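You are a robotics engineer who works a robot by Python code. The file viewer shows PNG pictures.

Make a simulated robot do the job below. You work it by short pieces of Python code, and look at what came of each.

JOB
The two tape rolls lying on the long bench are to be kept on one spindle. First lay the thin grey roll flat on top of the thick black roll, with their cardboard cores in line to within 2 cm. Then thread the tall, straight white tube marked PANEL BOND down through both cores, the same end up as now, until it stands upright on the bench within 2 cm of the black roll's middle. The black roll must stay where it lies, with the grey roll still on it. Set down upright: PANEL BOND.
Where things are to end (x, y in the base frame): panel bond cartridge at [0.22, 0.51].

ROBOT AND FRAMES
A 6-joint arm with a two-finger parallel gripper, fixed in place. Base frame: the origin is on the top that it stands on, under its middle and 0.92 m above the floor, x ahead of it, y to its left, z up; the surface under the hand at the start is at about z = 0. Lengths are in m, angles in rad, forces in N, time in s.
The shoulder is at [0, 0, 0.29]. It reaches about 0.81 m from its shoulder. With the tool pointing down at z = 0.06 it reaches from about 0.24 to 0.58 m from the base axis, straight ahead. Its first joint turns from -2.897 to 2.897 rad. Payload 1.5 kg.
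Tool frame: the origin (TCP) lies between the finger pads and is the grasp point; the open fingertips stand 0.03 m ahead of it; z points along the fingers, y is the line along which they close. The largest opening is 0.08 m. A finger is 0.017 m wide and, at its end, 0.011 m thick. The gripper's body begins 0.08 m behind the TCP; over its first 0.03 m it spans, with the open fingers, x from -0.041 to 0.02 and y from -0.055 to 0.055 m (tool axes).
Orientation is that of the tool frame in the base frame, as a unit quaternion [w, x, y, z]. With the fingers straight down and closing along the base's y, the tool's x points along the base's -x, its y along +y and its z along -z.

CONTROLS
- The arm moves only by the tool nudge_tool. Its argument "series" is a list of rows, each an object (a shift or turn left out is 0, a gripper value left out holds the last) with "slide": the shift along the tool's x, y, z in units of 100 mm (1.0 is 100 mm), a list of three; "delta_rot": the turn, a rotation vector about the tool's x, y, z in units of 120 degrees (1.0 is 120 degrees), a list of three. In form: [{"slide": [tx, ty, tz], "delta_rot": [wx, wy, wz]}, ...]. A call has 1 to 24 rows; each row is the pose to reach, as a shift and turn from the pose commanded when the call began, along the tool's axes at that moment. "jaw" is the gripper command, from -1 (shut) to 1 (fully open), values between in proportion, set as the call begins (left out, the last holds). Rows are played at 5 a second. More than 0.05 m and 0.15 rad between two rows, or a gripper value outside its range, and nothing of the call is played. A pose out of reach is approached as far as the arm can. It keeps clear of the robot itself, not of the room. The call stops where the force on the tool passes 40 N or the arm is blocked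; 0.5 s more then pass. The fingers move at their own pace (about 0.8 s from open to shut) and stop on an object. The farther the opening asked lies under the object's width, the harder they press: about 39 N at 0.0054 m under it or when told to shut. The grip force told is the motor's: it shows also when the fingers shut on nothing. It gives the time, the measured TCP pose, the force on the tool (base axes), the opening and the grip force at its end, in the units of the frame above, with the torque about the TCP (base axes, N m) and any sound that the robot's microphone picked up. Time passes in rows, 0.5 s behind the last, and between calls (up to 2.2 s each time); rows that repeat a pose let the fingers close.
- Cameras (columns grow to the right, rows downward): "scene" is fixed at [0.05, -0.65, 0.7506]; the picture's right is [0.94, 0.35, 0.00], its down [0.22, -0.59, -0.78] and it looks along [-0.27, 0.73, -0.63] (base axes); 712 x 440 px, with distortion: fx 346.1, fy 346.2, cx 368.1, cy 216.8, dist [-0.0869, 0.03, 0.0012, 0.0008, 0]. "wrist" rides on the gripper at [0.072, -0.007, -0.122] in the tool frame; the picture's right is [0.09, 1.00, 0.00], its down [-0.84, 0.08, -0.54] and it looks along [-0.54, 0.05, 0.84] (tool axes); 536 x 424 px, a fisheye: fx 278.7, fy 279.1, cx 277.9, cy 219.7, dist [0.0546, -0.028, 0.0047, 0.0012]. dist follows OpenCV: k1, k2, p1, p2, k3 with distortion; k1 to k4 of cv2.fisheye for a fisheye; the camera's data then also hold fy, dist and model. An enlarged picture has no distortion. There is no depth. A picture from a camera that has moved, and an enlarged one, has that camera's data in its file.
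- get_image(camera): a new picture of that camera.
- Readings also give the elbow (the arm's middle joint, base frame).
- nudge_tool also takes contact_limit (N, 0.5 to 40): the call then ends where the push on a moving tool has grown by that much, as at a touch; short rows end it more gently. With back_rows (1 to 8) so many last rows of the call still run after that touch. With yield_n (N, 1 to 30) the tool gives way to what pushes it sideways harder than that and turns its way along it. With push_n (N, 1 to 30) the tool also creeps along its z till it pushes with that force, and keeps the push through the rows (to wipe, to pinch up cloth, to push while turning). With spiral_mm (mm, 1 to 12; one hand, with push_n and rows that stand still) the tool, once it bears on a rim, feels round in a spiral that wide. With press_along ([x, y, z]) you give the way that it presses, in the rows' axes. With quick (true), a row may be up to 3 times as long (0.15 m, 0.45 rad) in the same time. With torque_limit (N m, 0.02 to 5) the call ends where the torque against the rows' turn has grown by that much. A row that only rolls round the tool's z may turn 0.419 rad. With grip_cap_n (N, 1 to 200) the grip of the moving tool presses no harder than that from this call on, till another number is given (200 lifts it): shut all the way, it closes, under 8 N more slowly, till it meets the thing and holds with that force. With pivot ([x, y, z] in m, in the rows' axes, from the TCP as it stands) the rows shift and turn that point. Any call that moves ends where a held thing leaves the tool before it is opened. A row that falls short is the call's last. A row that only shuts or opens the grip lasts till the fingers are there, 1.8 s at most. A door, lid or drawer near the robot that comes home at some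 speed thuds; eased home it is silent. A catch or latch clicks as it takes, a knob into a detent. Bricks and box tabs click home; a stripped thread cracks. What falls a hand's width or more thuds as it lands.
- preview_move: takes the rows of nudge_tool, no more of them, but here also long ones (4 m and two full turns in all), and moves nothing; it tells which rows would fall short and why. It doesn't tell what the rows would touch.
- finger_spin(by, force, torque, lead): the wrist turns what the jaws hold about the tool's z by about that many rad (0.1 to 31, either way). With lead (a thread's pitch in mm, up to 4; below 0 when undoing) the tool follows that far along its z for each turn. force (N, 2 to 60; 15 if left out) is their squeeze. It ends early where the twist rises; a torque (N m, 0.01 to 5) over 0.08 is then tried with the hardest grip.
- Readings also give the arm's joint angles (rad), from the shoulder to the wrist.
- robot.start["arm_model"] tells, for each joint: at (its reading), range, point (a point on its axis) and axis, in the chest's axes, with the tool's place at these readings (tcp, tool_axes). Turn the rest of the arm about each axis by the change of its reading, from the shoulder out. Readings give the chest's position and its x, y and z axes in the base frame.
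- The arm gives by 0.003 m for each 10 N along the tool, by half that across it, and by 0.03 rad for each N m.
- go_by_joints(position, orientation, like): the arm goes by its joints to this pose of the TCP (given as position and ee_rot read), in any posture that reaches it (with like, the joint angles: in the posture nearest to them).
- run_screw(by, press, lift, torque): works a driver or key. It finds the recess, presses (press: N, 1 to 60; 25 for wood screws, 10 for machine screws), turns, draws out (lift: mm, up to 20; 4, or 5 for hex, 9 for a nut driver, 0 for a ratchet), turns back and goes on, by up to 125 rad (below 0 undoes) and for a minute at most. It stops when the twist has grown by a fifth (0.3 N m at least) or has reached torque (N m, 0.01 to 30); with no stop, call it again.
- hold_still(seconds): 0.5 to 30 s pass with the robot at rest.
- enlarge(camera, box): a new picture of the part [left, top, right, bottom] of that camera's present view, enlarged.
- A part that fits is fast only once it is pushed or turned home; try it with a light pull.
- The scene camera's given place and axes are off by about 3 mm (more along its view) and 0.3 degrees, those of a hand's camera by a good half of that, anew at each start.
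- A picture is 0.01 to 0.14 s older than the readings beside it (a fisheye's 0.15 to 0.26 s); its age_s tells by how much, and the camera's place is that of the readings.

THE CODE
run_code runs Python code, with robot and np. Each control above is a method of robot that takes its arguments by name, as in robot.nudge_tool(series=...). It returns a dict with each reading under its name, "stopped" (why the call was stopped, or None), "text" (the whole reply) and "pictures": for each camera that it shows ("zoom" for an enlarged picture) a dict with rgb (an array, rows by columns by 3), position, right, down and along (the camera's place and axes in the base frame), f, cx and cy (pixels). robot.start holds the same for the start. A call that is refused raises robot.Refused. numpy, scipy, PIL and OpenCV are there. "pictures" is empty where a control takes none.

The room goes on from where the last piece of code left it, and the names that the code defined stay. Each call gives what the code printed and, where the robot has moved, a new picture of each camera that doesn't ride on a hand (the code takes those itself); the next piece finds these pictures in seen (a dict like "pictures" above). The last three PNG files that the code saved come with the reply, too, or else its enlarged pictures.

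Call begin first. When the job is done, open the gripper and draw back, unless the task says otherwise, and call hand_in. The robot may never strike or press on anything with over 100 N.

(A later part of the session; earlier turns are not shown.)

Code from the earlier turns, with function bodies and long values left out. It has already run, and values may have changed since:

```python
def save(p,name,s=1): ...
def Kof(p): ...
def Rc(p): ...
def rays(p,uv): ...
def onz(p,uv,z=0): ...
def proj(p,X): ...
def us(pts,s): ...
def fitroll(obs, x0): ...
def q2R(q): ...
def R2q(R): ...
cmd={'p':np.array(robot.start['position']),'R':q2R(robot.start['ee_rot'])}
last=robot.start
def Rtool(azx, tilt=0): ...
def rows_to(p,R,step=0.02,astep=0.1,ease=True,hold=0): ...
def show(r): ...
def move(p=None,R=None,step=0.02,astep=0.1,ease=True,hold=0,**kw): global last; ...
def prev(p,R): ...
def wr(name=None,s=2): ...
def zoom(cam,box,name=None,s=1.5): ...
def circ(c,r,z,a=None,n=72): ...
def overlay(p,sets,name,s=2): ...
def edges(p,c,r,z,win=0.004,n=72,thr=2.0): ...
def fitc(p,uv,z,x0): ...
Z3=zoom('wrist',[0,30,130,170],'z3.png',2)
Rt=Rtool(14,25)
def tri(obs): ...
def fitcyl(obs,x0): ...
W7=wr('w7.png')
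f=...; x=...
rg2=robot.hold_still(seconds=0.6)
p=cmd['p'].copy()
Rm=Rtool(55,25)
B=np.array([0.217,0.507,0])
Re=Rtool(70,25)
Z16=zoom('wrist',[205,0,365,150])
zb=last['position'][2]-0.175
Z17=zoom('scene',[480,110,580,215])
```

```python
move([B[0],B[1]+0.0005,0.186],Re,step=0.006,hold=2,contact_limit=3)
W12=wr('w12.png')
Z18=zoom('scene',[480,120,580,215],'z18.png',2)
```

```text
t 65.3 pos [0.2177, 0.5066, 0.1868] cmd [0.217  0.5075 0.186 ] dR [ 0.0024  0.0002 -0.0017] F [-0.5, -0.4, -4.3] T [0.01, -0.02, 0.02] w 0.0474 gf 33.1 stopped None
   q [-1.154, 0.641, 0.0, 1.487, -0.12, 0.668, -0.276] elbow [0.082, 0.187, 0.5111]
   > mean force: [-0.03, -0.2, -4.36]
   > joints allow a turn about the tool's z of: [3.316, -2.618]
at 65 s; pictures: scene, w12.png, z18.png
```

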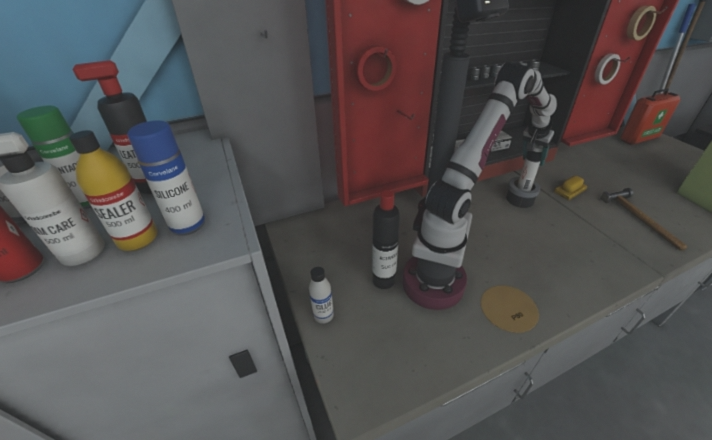

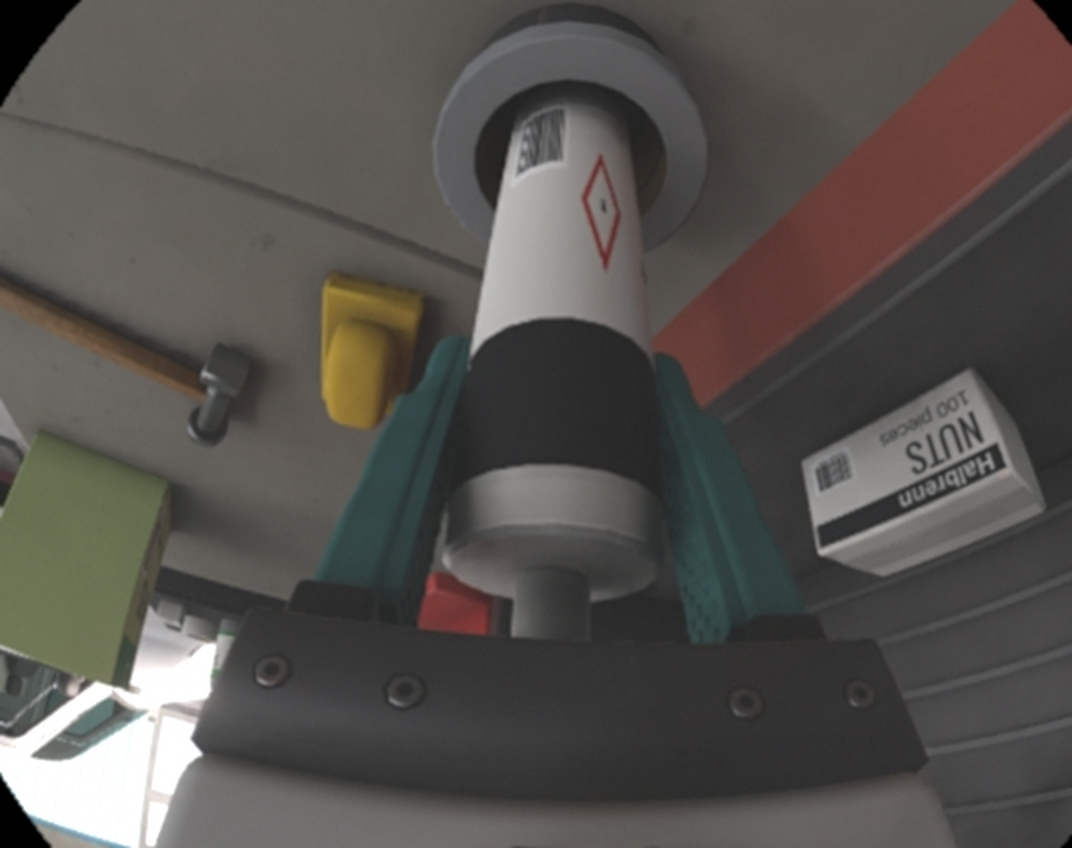

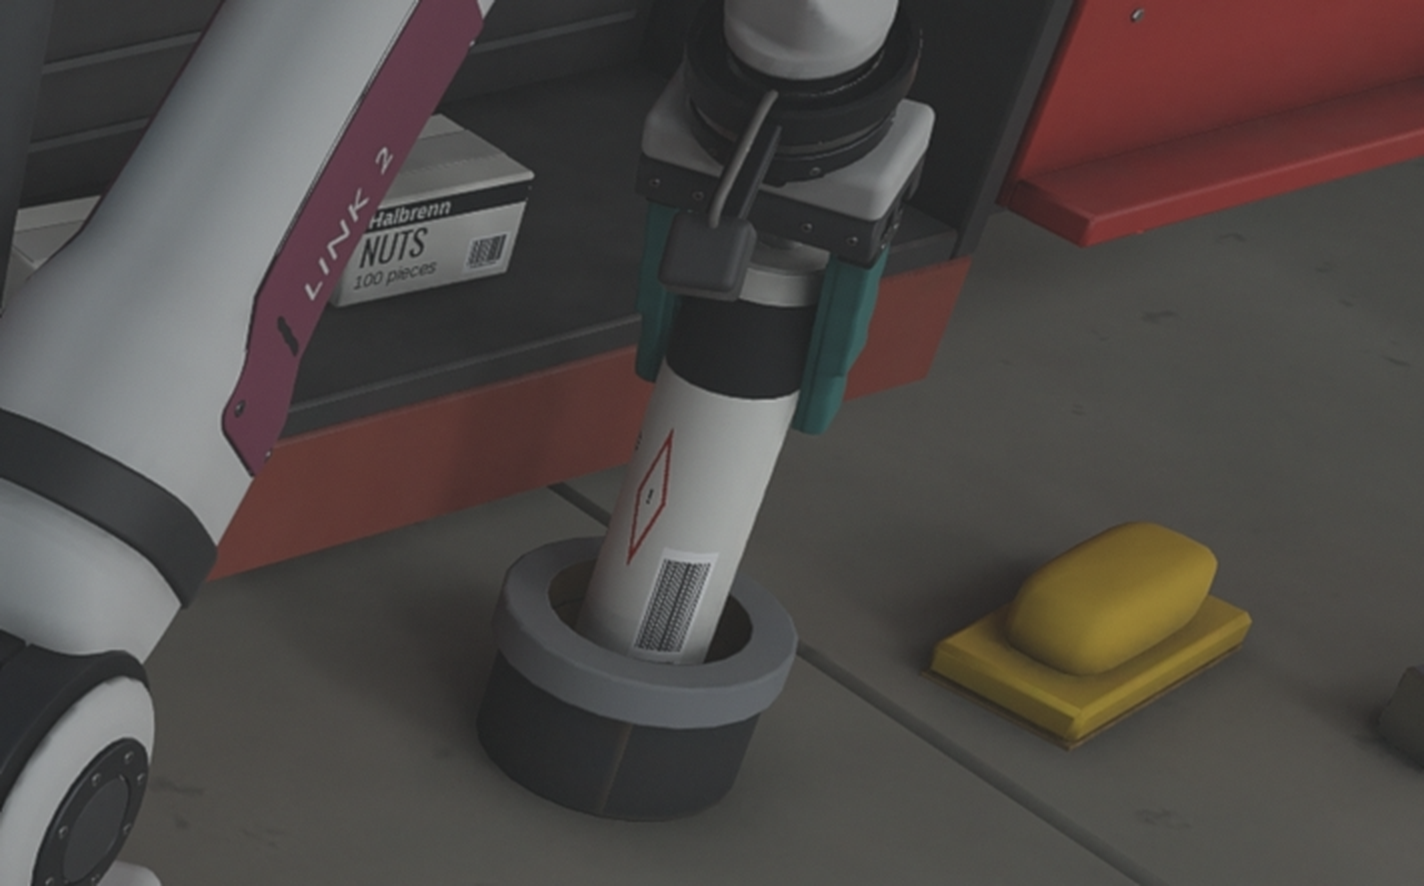

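```python
move([B[0],B[1]+0.0005,0.170],Re,step=0.0008,ease=False,contact_limit=4.5)
show(robot.hold_still(seconds=0.8))
```

```text
t 69.7 pos [0.2172, 0.5063, 0.1744] cmd [0.2172 0.5063 0.1744] dR [0. 0. 0.] F [-0.5, 0.1, -1.7] T [-0.06, 0.0, 0.0] w 0.0474 gf 33.5 stopped stopped in row 19: the force on the tool changed by as much as was asked; the commanded pose now lies on the row's line, as far along as the tool got
   q [-1.154, 0.658, 0.0, 1.501, -0.108, 0.634, -0.269] elbow [0.0825, 0.1902, 0.5083]
   > joints allow a turn about the tool's z of: [3.316, -2.618]
   > stopped in row 19: the force on the tool changed by as much as was asked; the commanded pose now lies on the row's line, as far along as the tool got
t 70.5 pos [0.2173, 0.5063, 0.1744] cmd [0.2172 0.5063 0.1744] dR [0. 0. 0.] F [0.1, 0.0, -3.0] T [-0.01, 0.02, -0.02] w 0.0474 gf 33.9 stopped None
   q [-1.154, 0.658, 0.0, 1.501, -0.108, 0.634, -0.269] elbow [0.0841, 0.1925, 0.509]
   > mean force: [0.11, -0.18, -2.7]
at 70 s; pictures: scene
```

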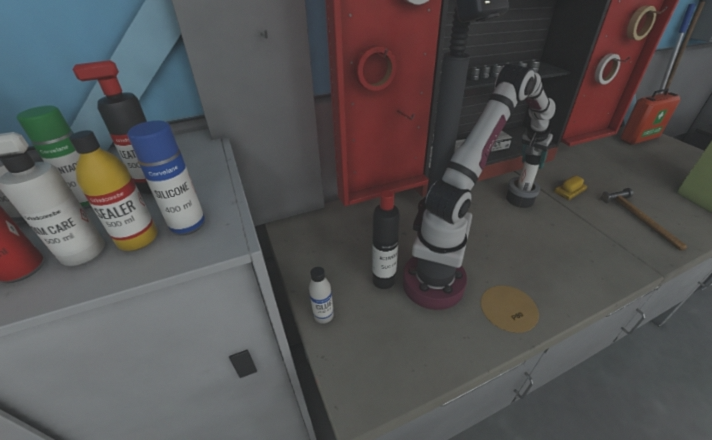

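```python
move(cmd['p']+[0,0,-0.0007],None,hold=3)
move(hold=4,jaw=0.35)
move(hold=4,jaw=1)
W13=wr('w13.png')
```

```text
t 71.3 pos [0.2173, 0.5063, 0.1744] cmd [0.2172 0.5063 0.1737] dR [0. 0. 0.] F [-0.8, 0.7, -2.9] T [-0.04, 0.0, -0.01] w 0.0474 gf 33.7 stopped None
   q [-1.154, 0.658, 0.0, 1.501, -0.108, 0.634, -0.269] elbow [0.0841, 0.1925, 0.509]
   > mean force: [-0.42, -0.09, -3.08]
   > joints allow a turn about the tool's z of: [3.316, -2.618]
t 72.9 pos [0.2183, 0.5068, 0.1735] cmd [0.2172 0.5063 0.1737] dR [0. 0. 0.] F [-1.1, 0.9, 0.0] T [0.02, 0.04, -0.02] w 0.0533 gf 0.1 stopped None
   q [-1.154, 0.66, 0.0, 1.503, -0.106, 0.63, -0.269] elbow [0.0841, 0.1925, 0.509]
   > mean force: [0.01, 0.17, -0.27]
   > joints allow a turn about the tool's z of: [3.316, -2.618]
t 74.5 pos [0.2183, 0.5068, 0.1735] cmd [0.2172 0.5063 0.1737] dR [0. 0. 0.] F [0.7, 0.1, -0.2] T [-0.01, 0.01, 0.0] w 0.0798 gf 0.0 stopped None
   q [-1.154, 0.661, 0.0, 1.503, -0.106, 0.63, -0.269] elbow [0.0841, 0.1925, 0.509]
   > mean force: [-0.02, -0.17, 0.06]
   > joints allow a turn about the tool's z of: [3.316, -2.618]
at 75 s; pictures: scene, w13.png
```

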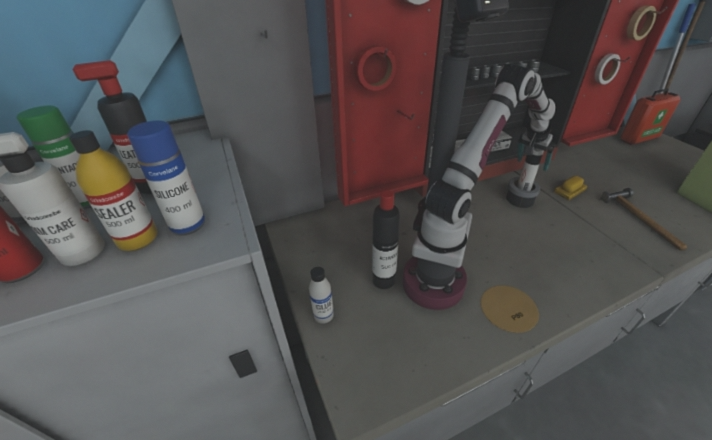

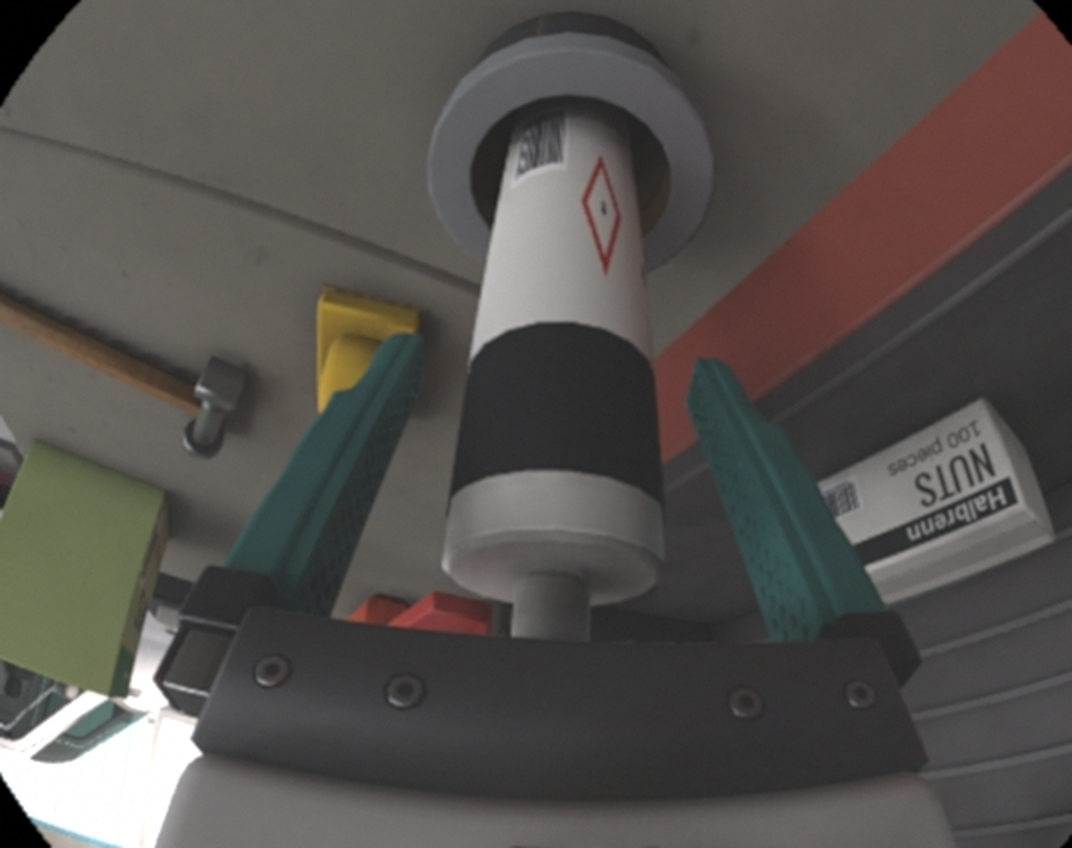

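```python
move(cmd['p']-Re.as_matrix()[:,2]*0.135,Re,step=0.012,hold=1)
Z19=zoom('wrist',[190,0,370,220])
overlay(Z19,[circ(B,0.038,0.067),circ(B,0.054,0.067),circ(B,0.0244,0.215),circ(B,0.007,0.234,n=24)],'o1.png')
Wa=wr()
move([0.30,0.29,0.31],Rtool(45,10),step=0.02,hold=2)
robot.hold_still(seconds=2)
W14=wr('w14.png')
Z20=zoom('scene',[480,120,580,215])
overlay(Z20,[circ(B,0.054,0.067),circ(B,0.049,0.0),circ(B,0.0244,0.215)],'o2.png')
```

```text
t 78.3 pos [0.1996, 0.4541, 0.2962] cmd [0.1977 0.4527 0.2961] dR [0.0008 0.0003 0.0056] F [0.1, 1.0, 0.1] T [0.03, -0.04, -0.01] w 0.0798 gf 0.0 stopped None
   q [-1.14, 0.332, 0.0, 1.578, -0.192, 0.927, -0.361] elbow [0.0547, 0.1176, 0.5643]
   > joints allow a turn about the tool's z of: [3.316, -2.618]
t 81.8 pos [0.3018, 0.2904, 0.3094] cmd [0.3  0.29 0.31] dR [ 0.0021 -0.0024  0.0035] F [0.0, -0.4, 0.1] T [0.0, -0.01, 0.0] w 0.0798 gf 0.1 stopped None
   q [-0.764, 0.241, 0.0, 1.59, -0.372, 1.337, -0.403] elbow [0.071, 0.0692, 0.5724]
   > mean force: [0.29, -0.27, -0.1]
   > joints allow a turn about the tool's z of: [3.316, -2.618]
at 84 s; pictures: scene, o1.png, w14.png, o2.png
```

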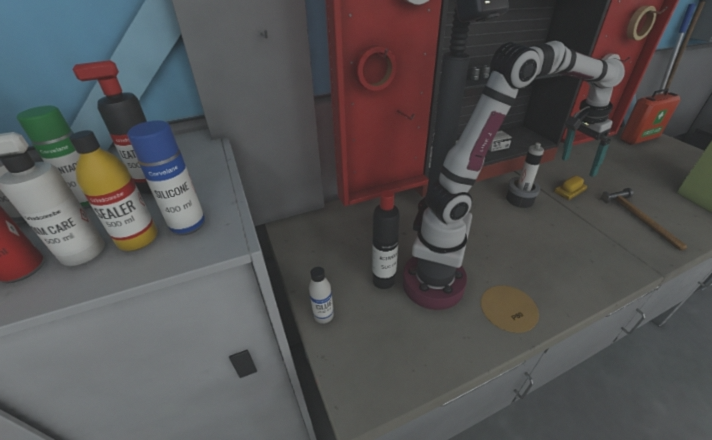

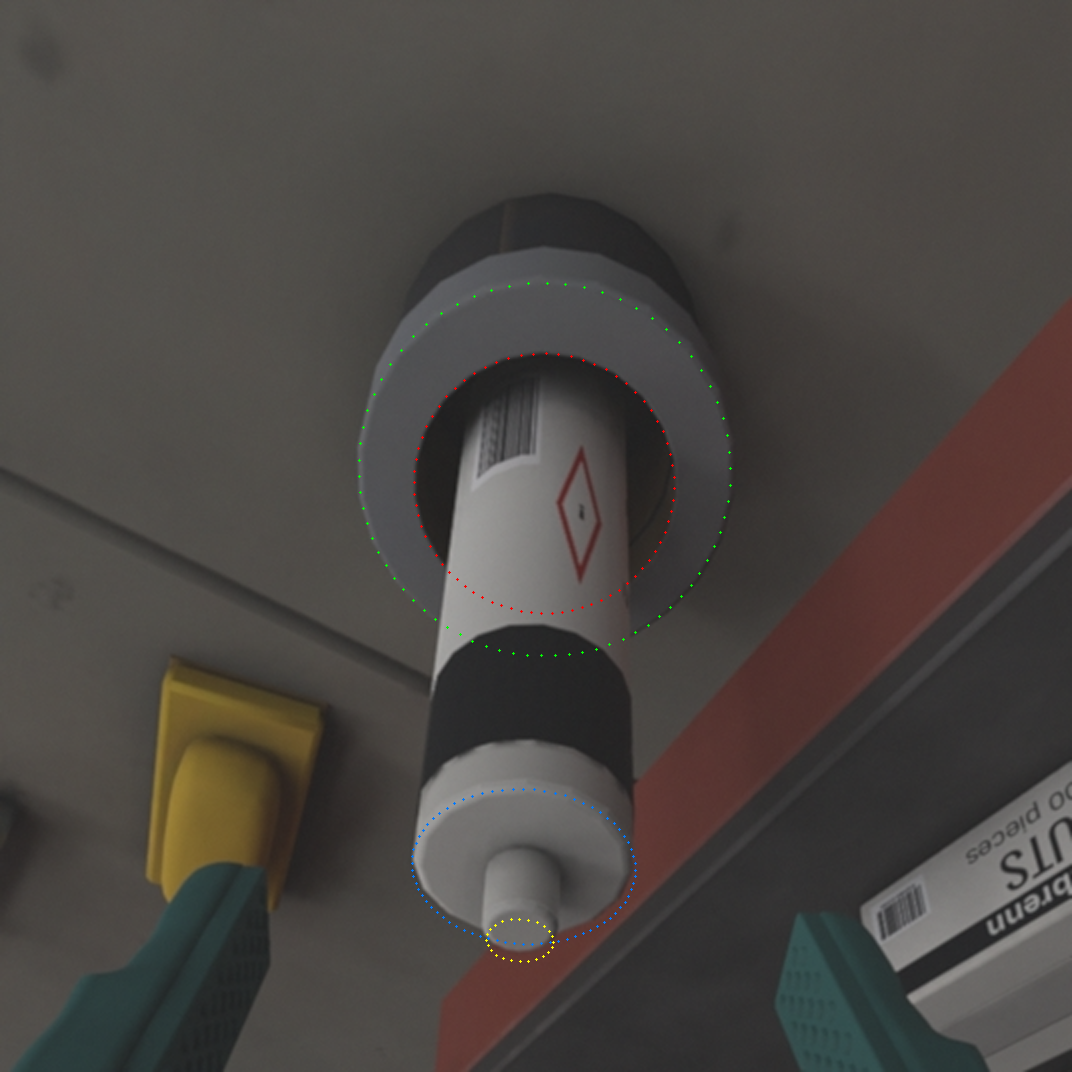

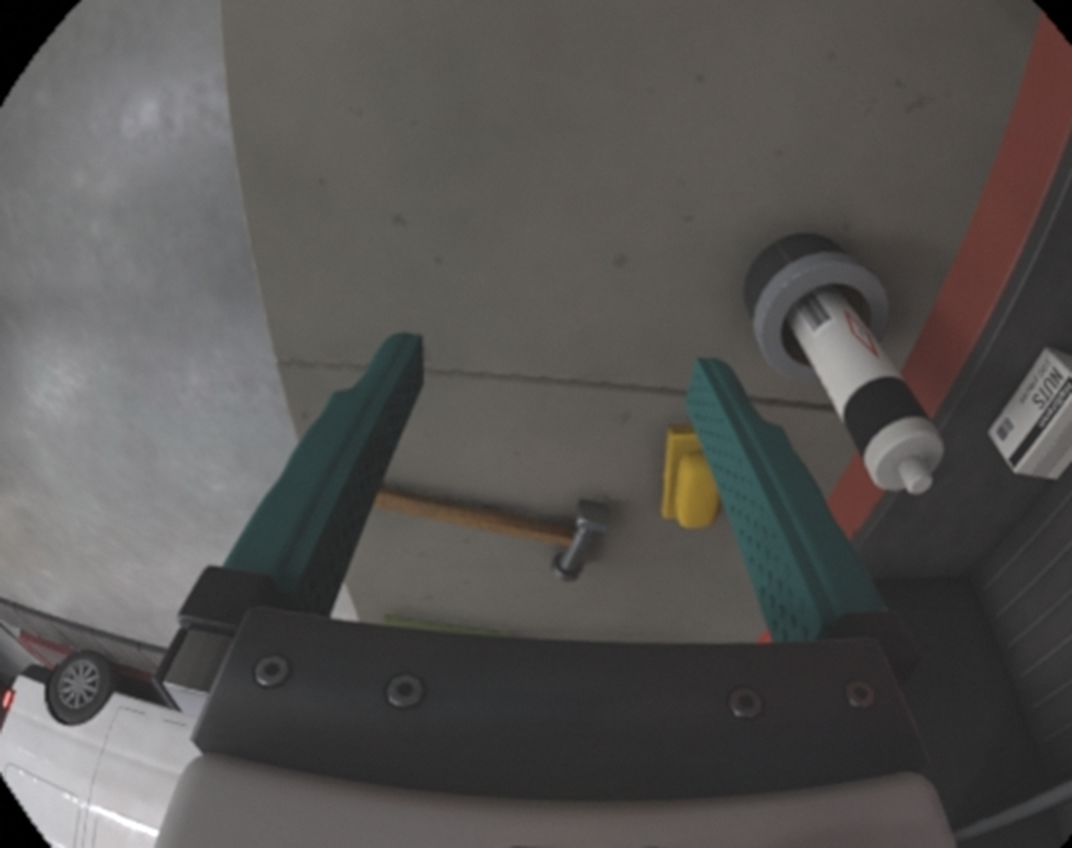

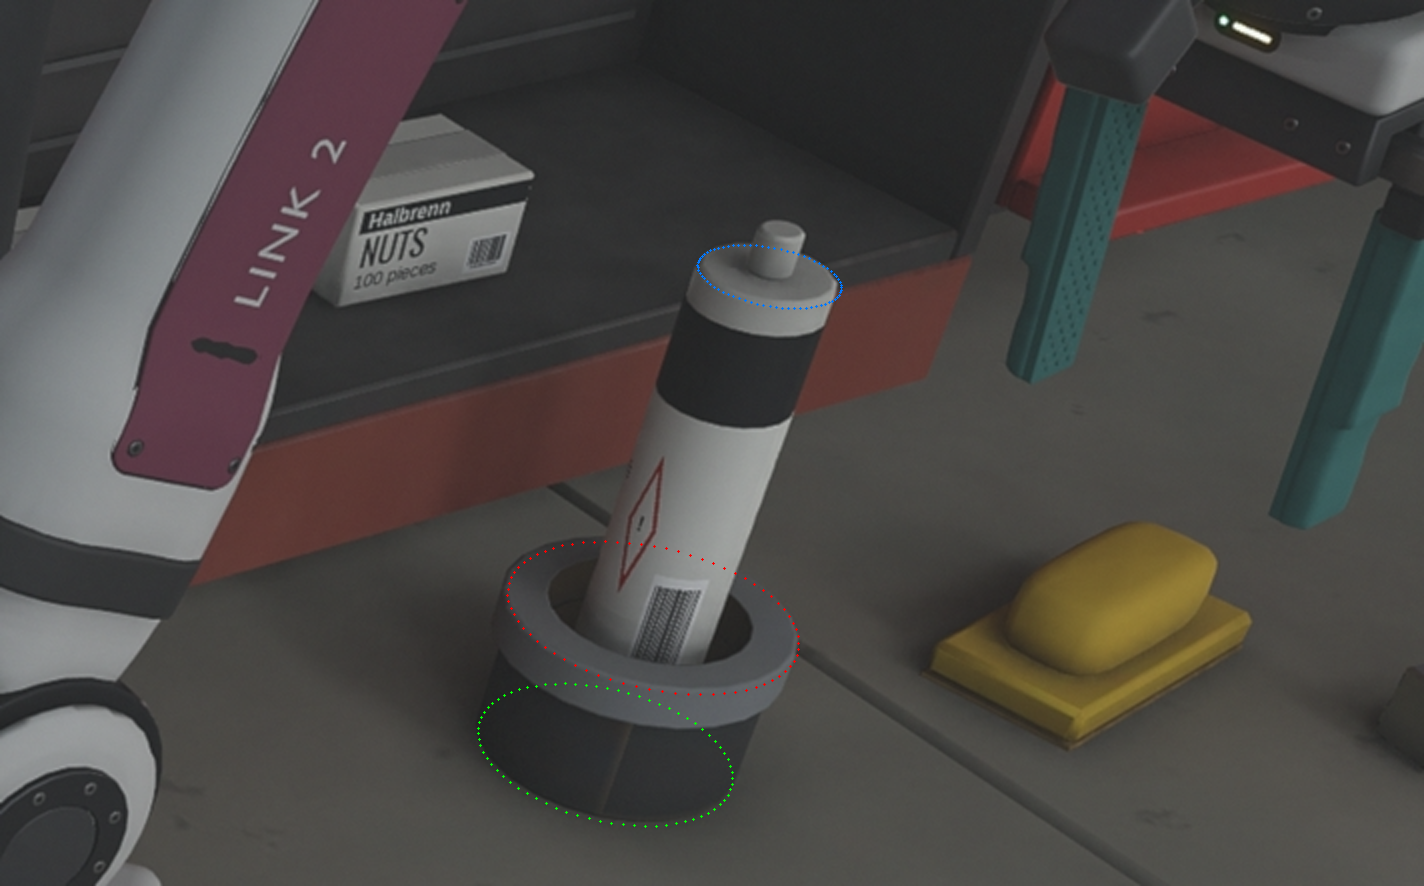

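Request:
hand_in()

```text
Handed in.
```

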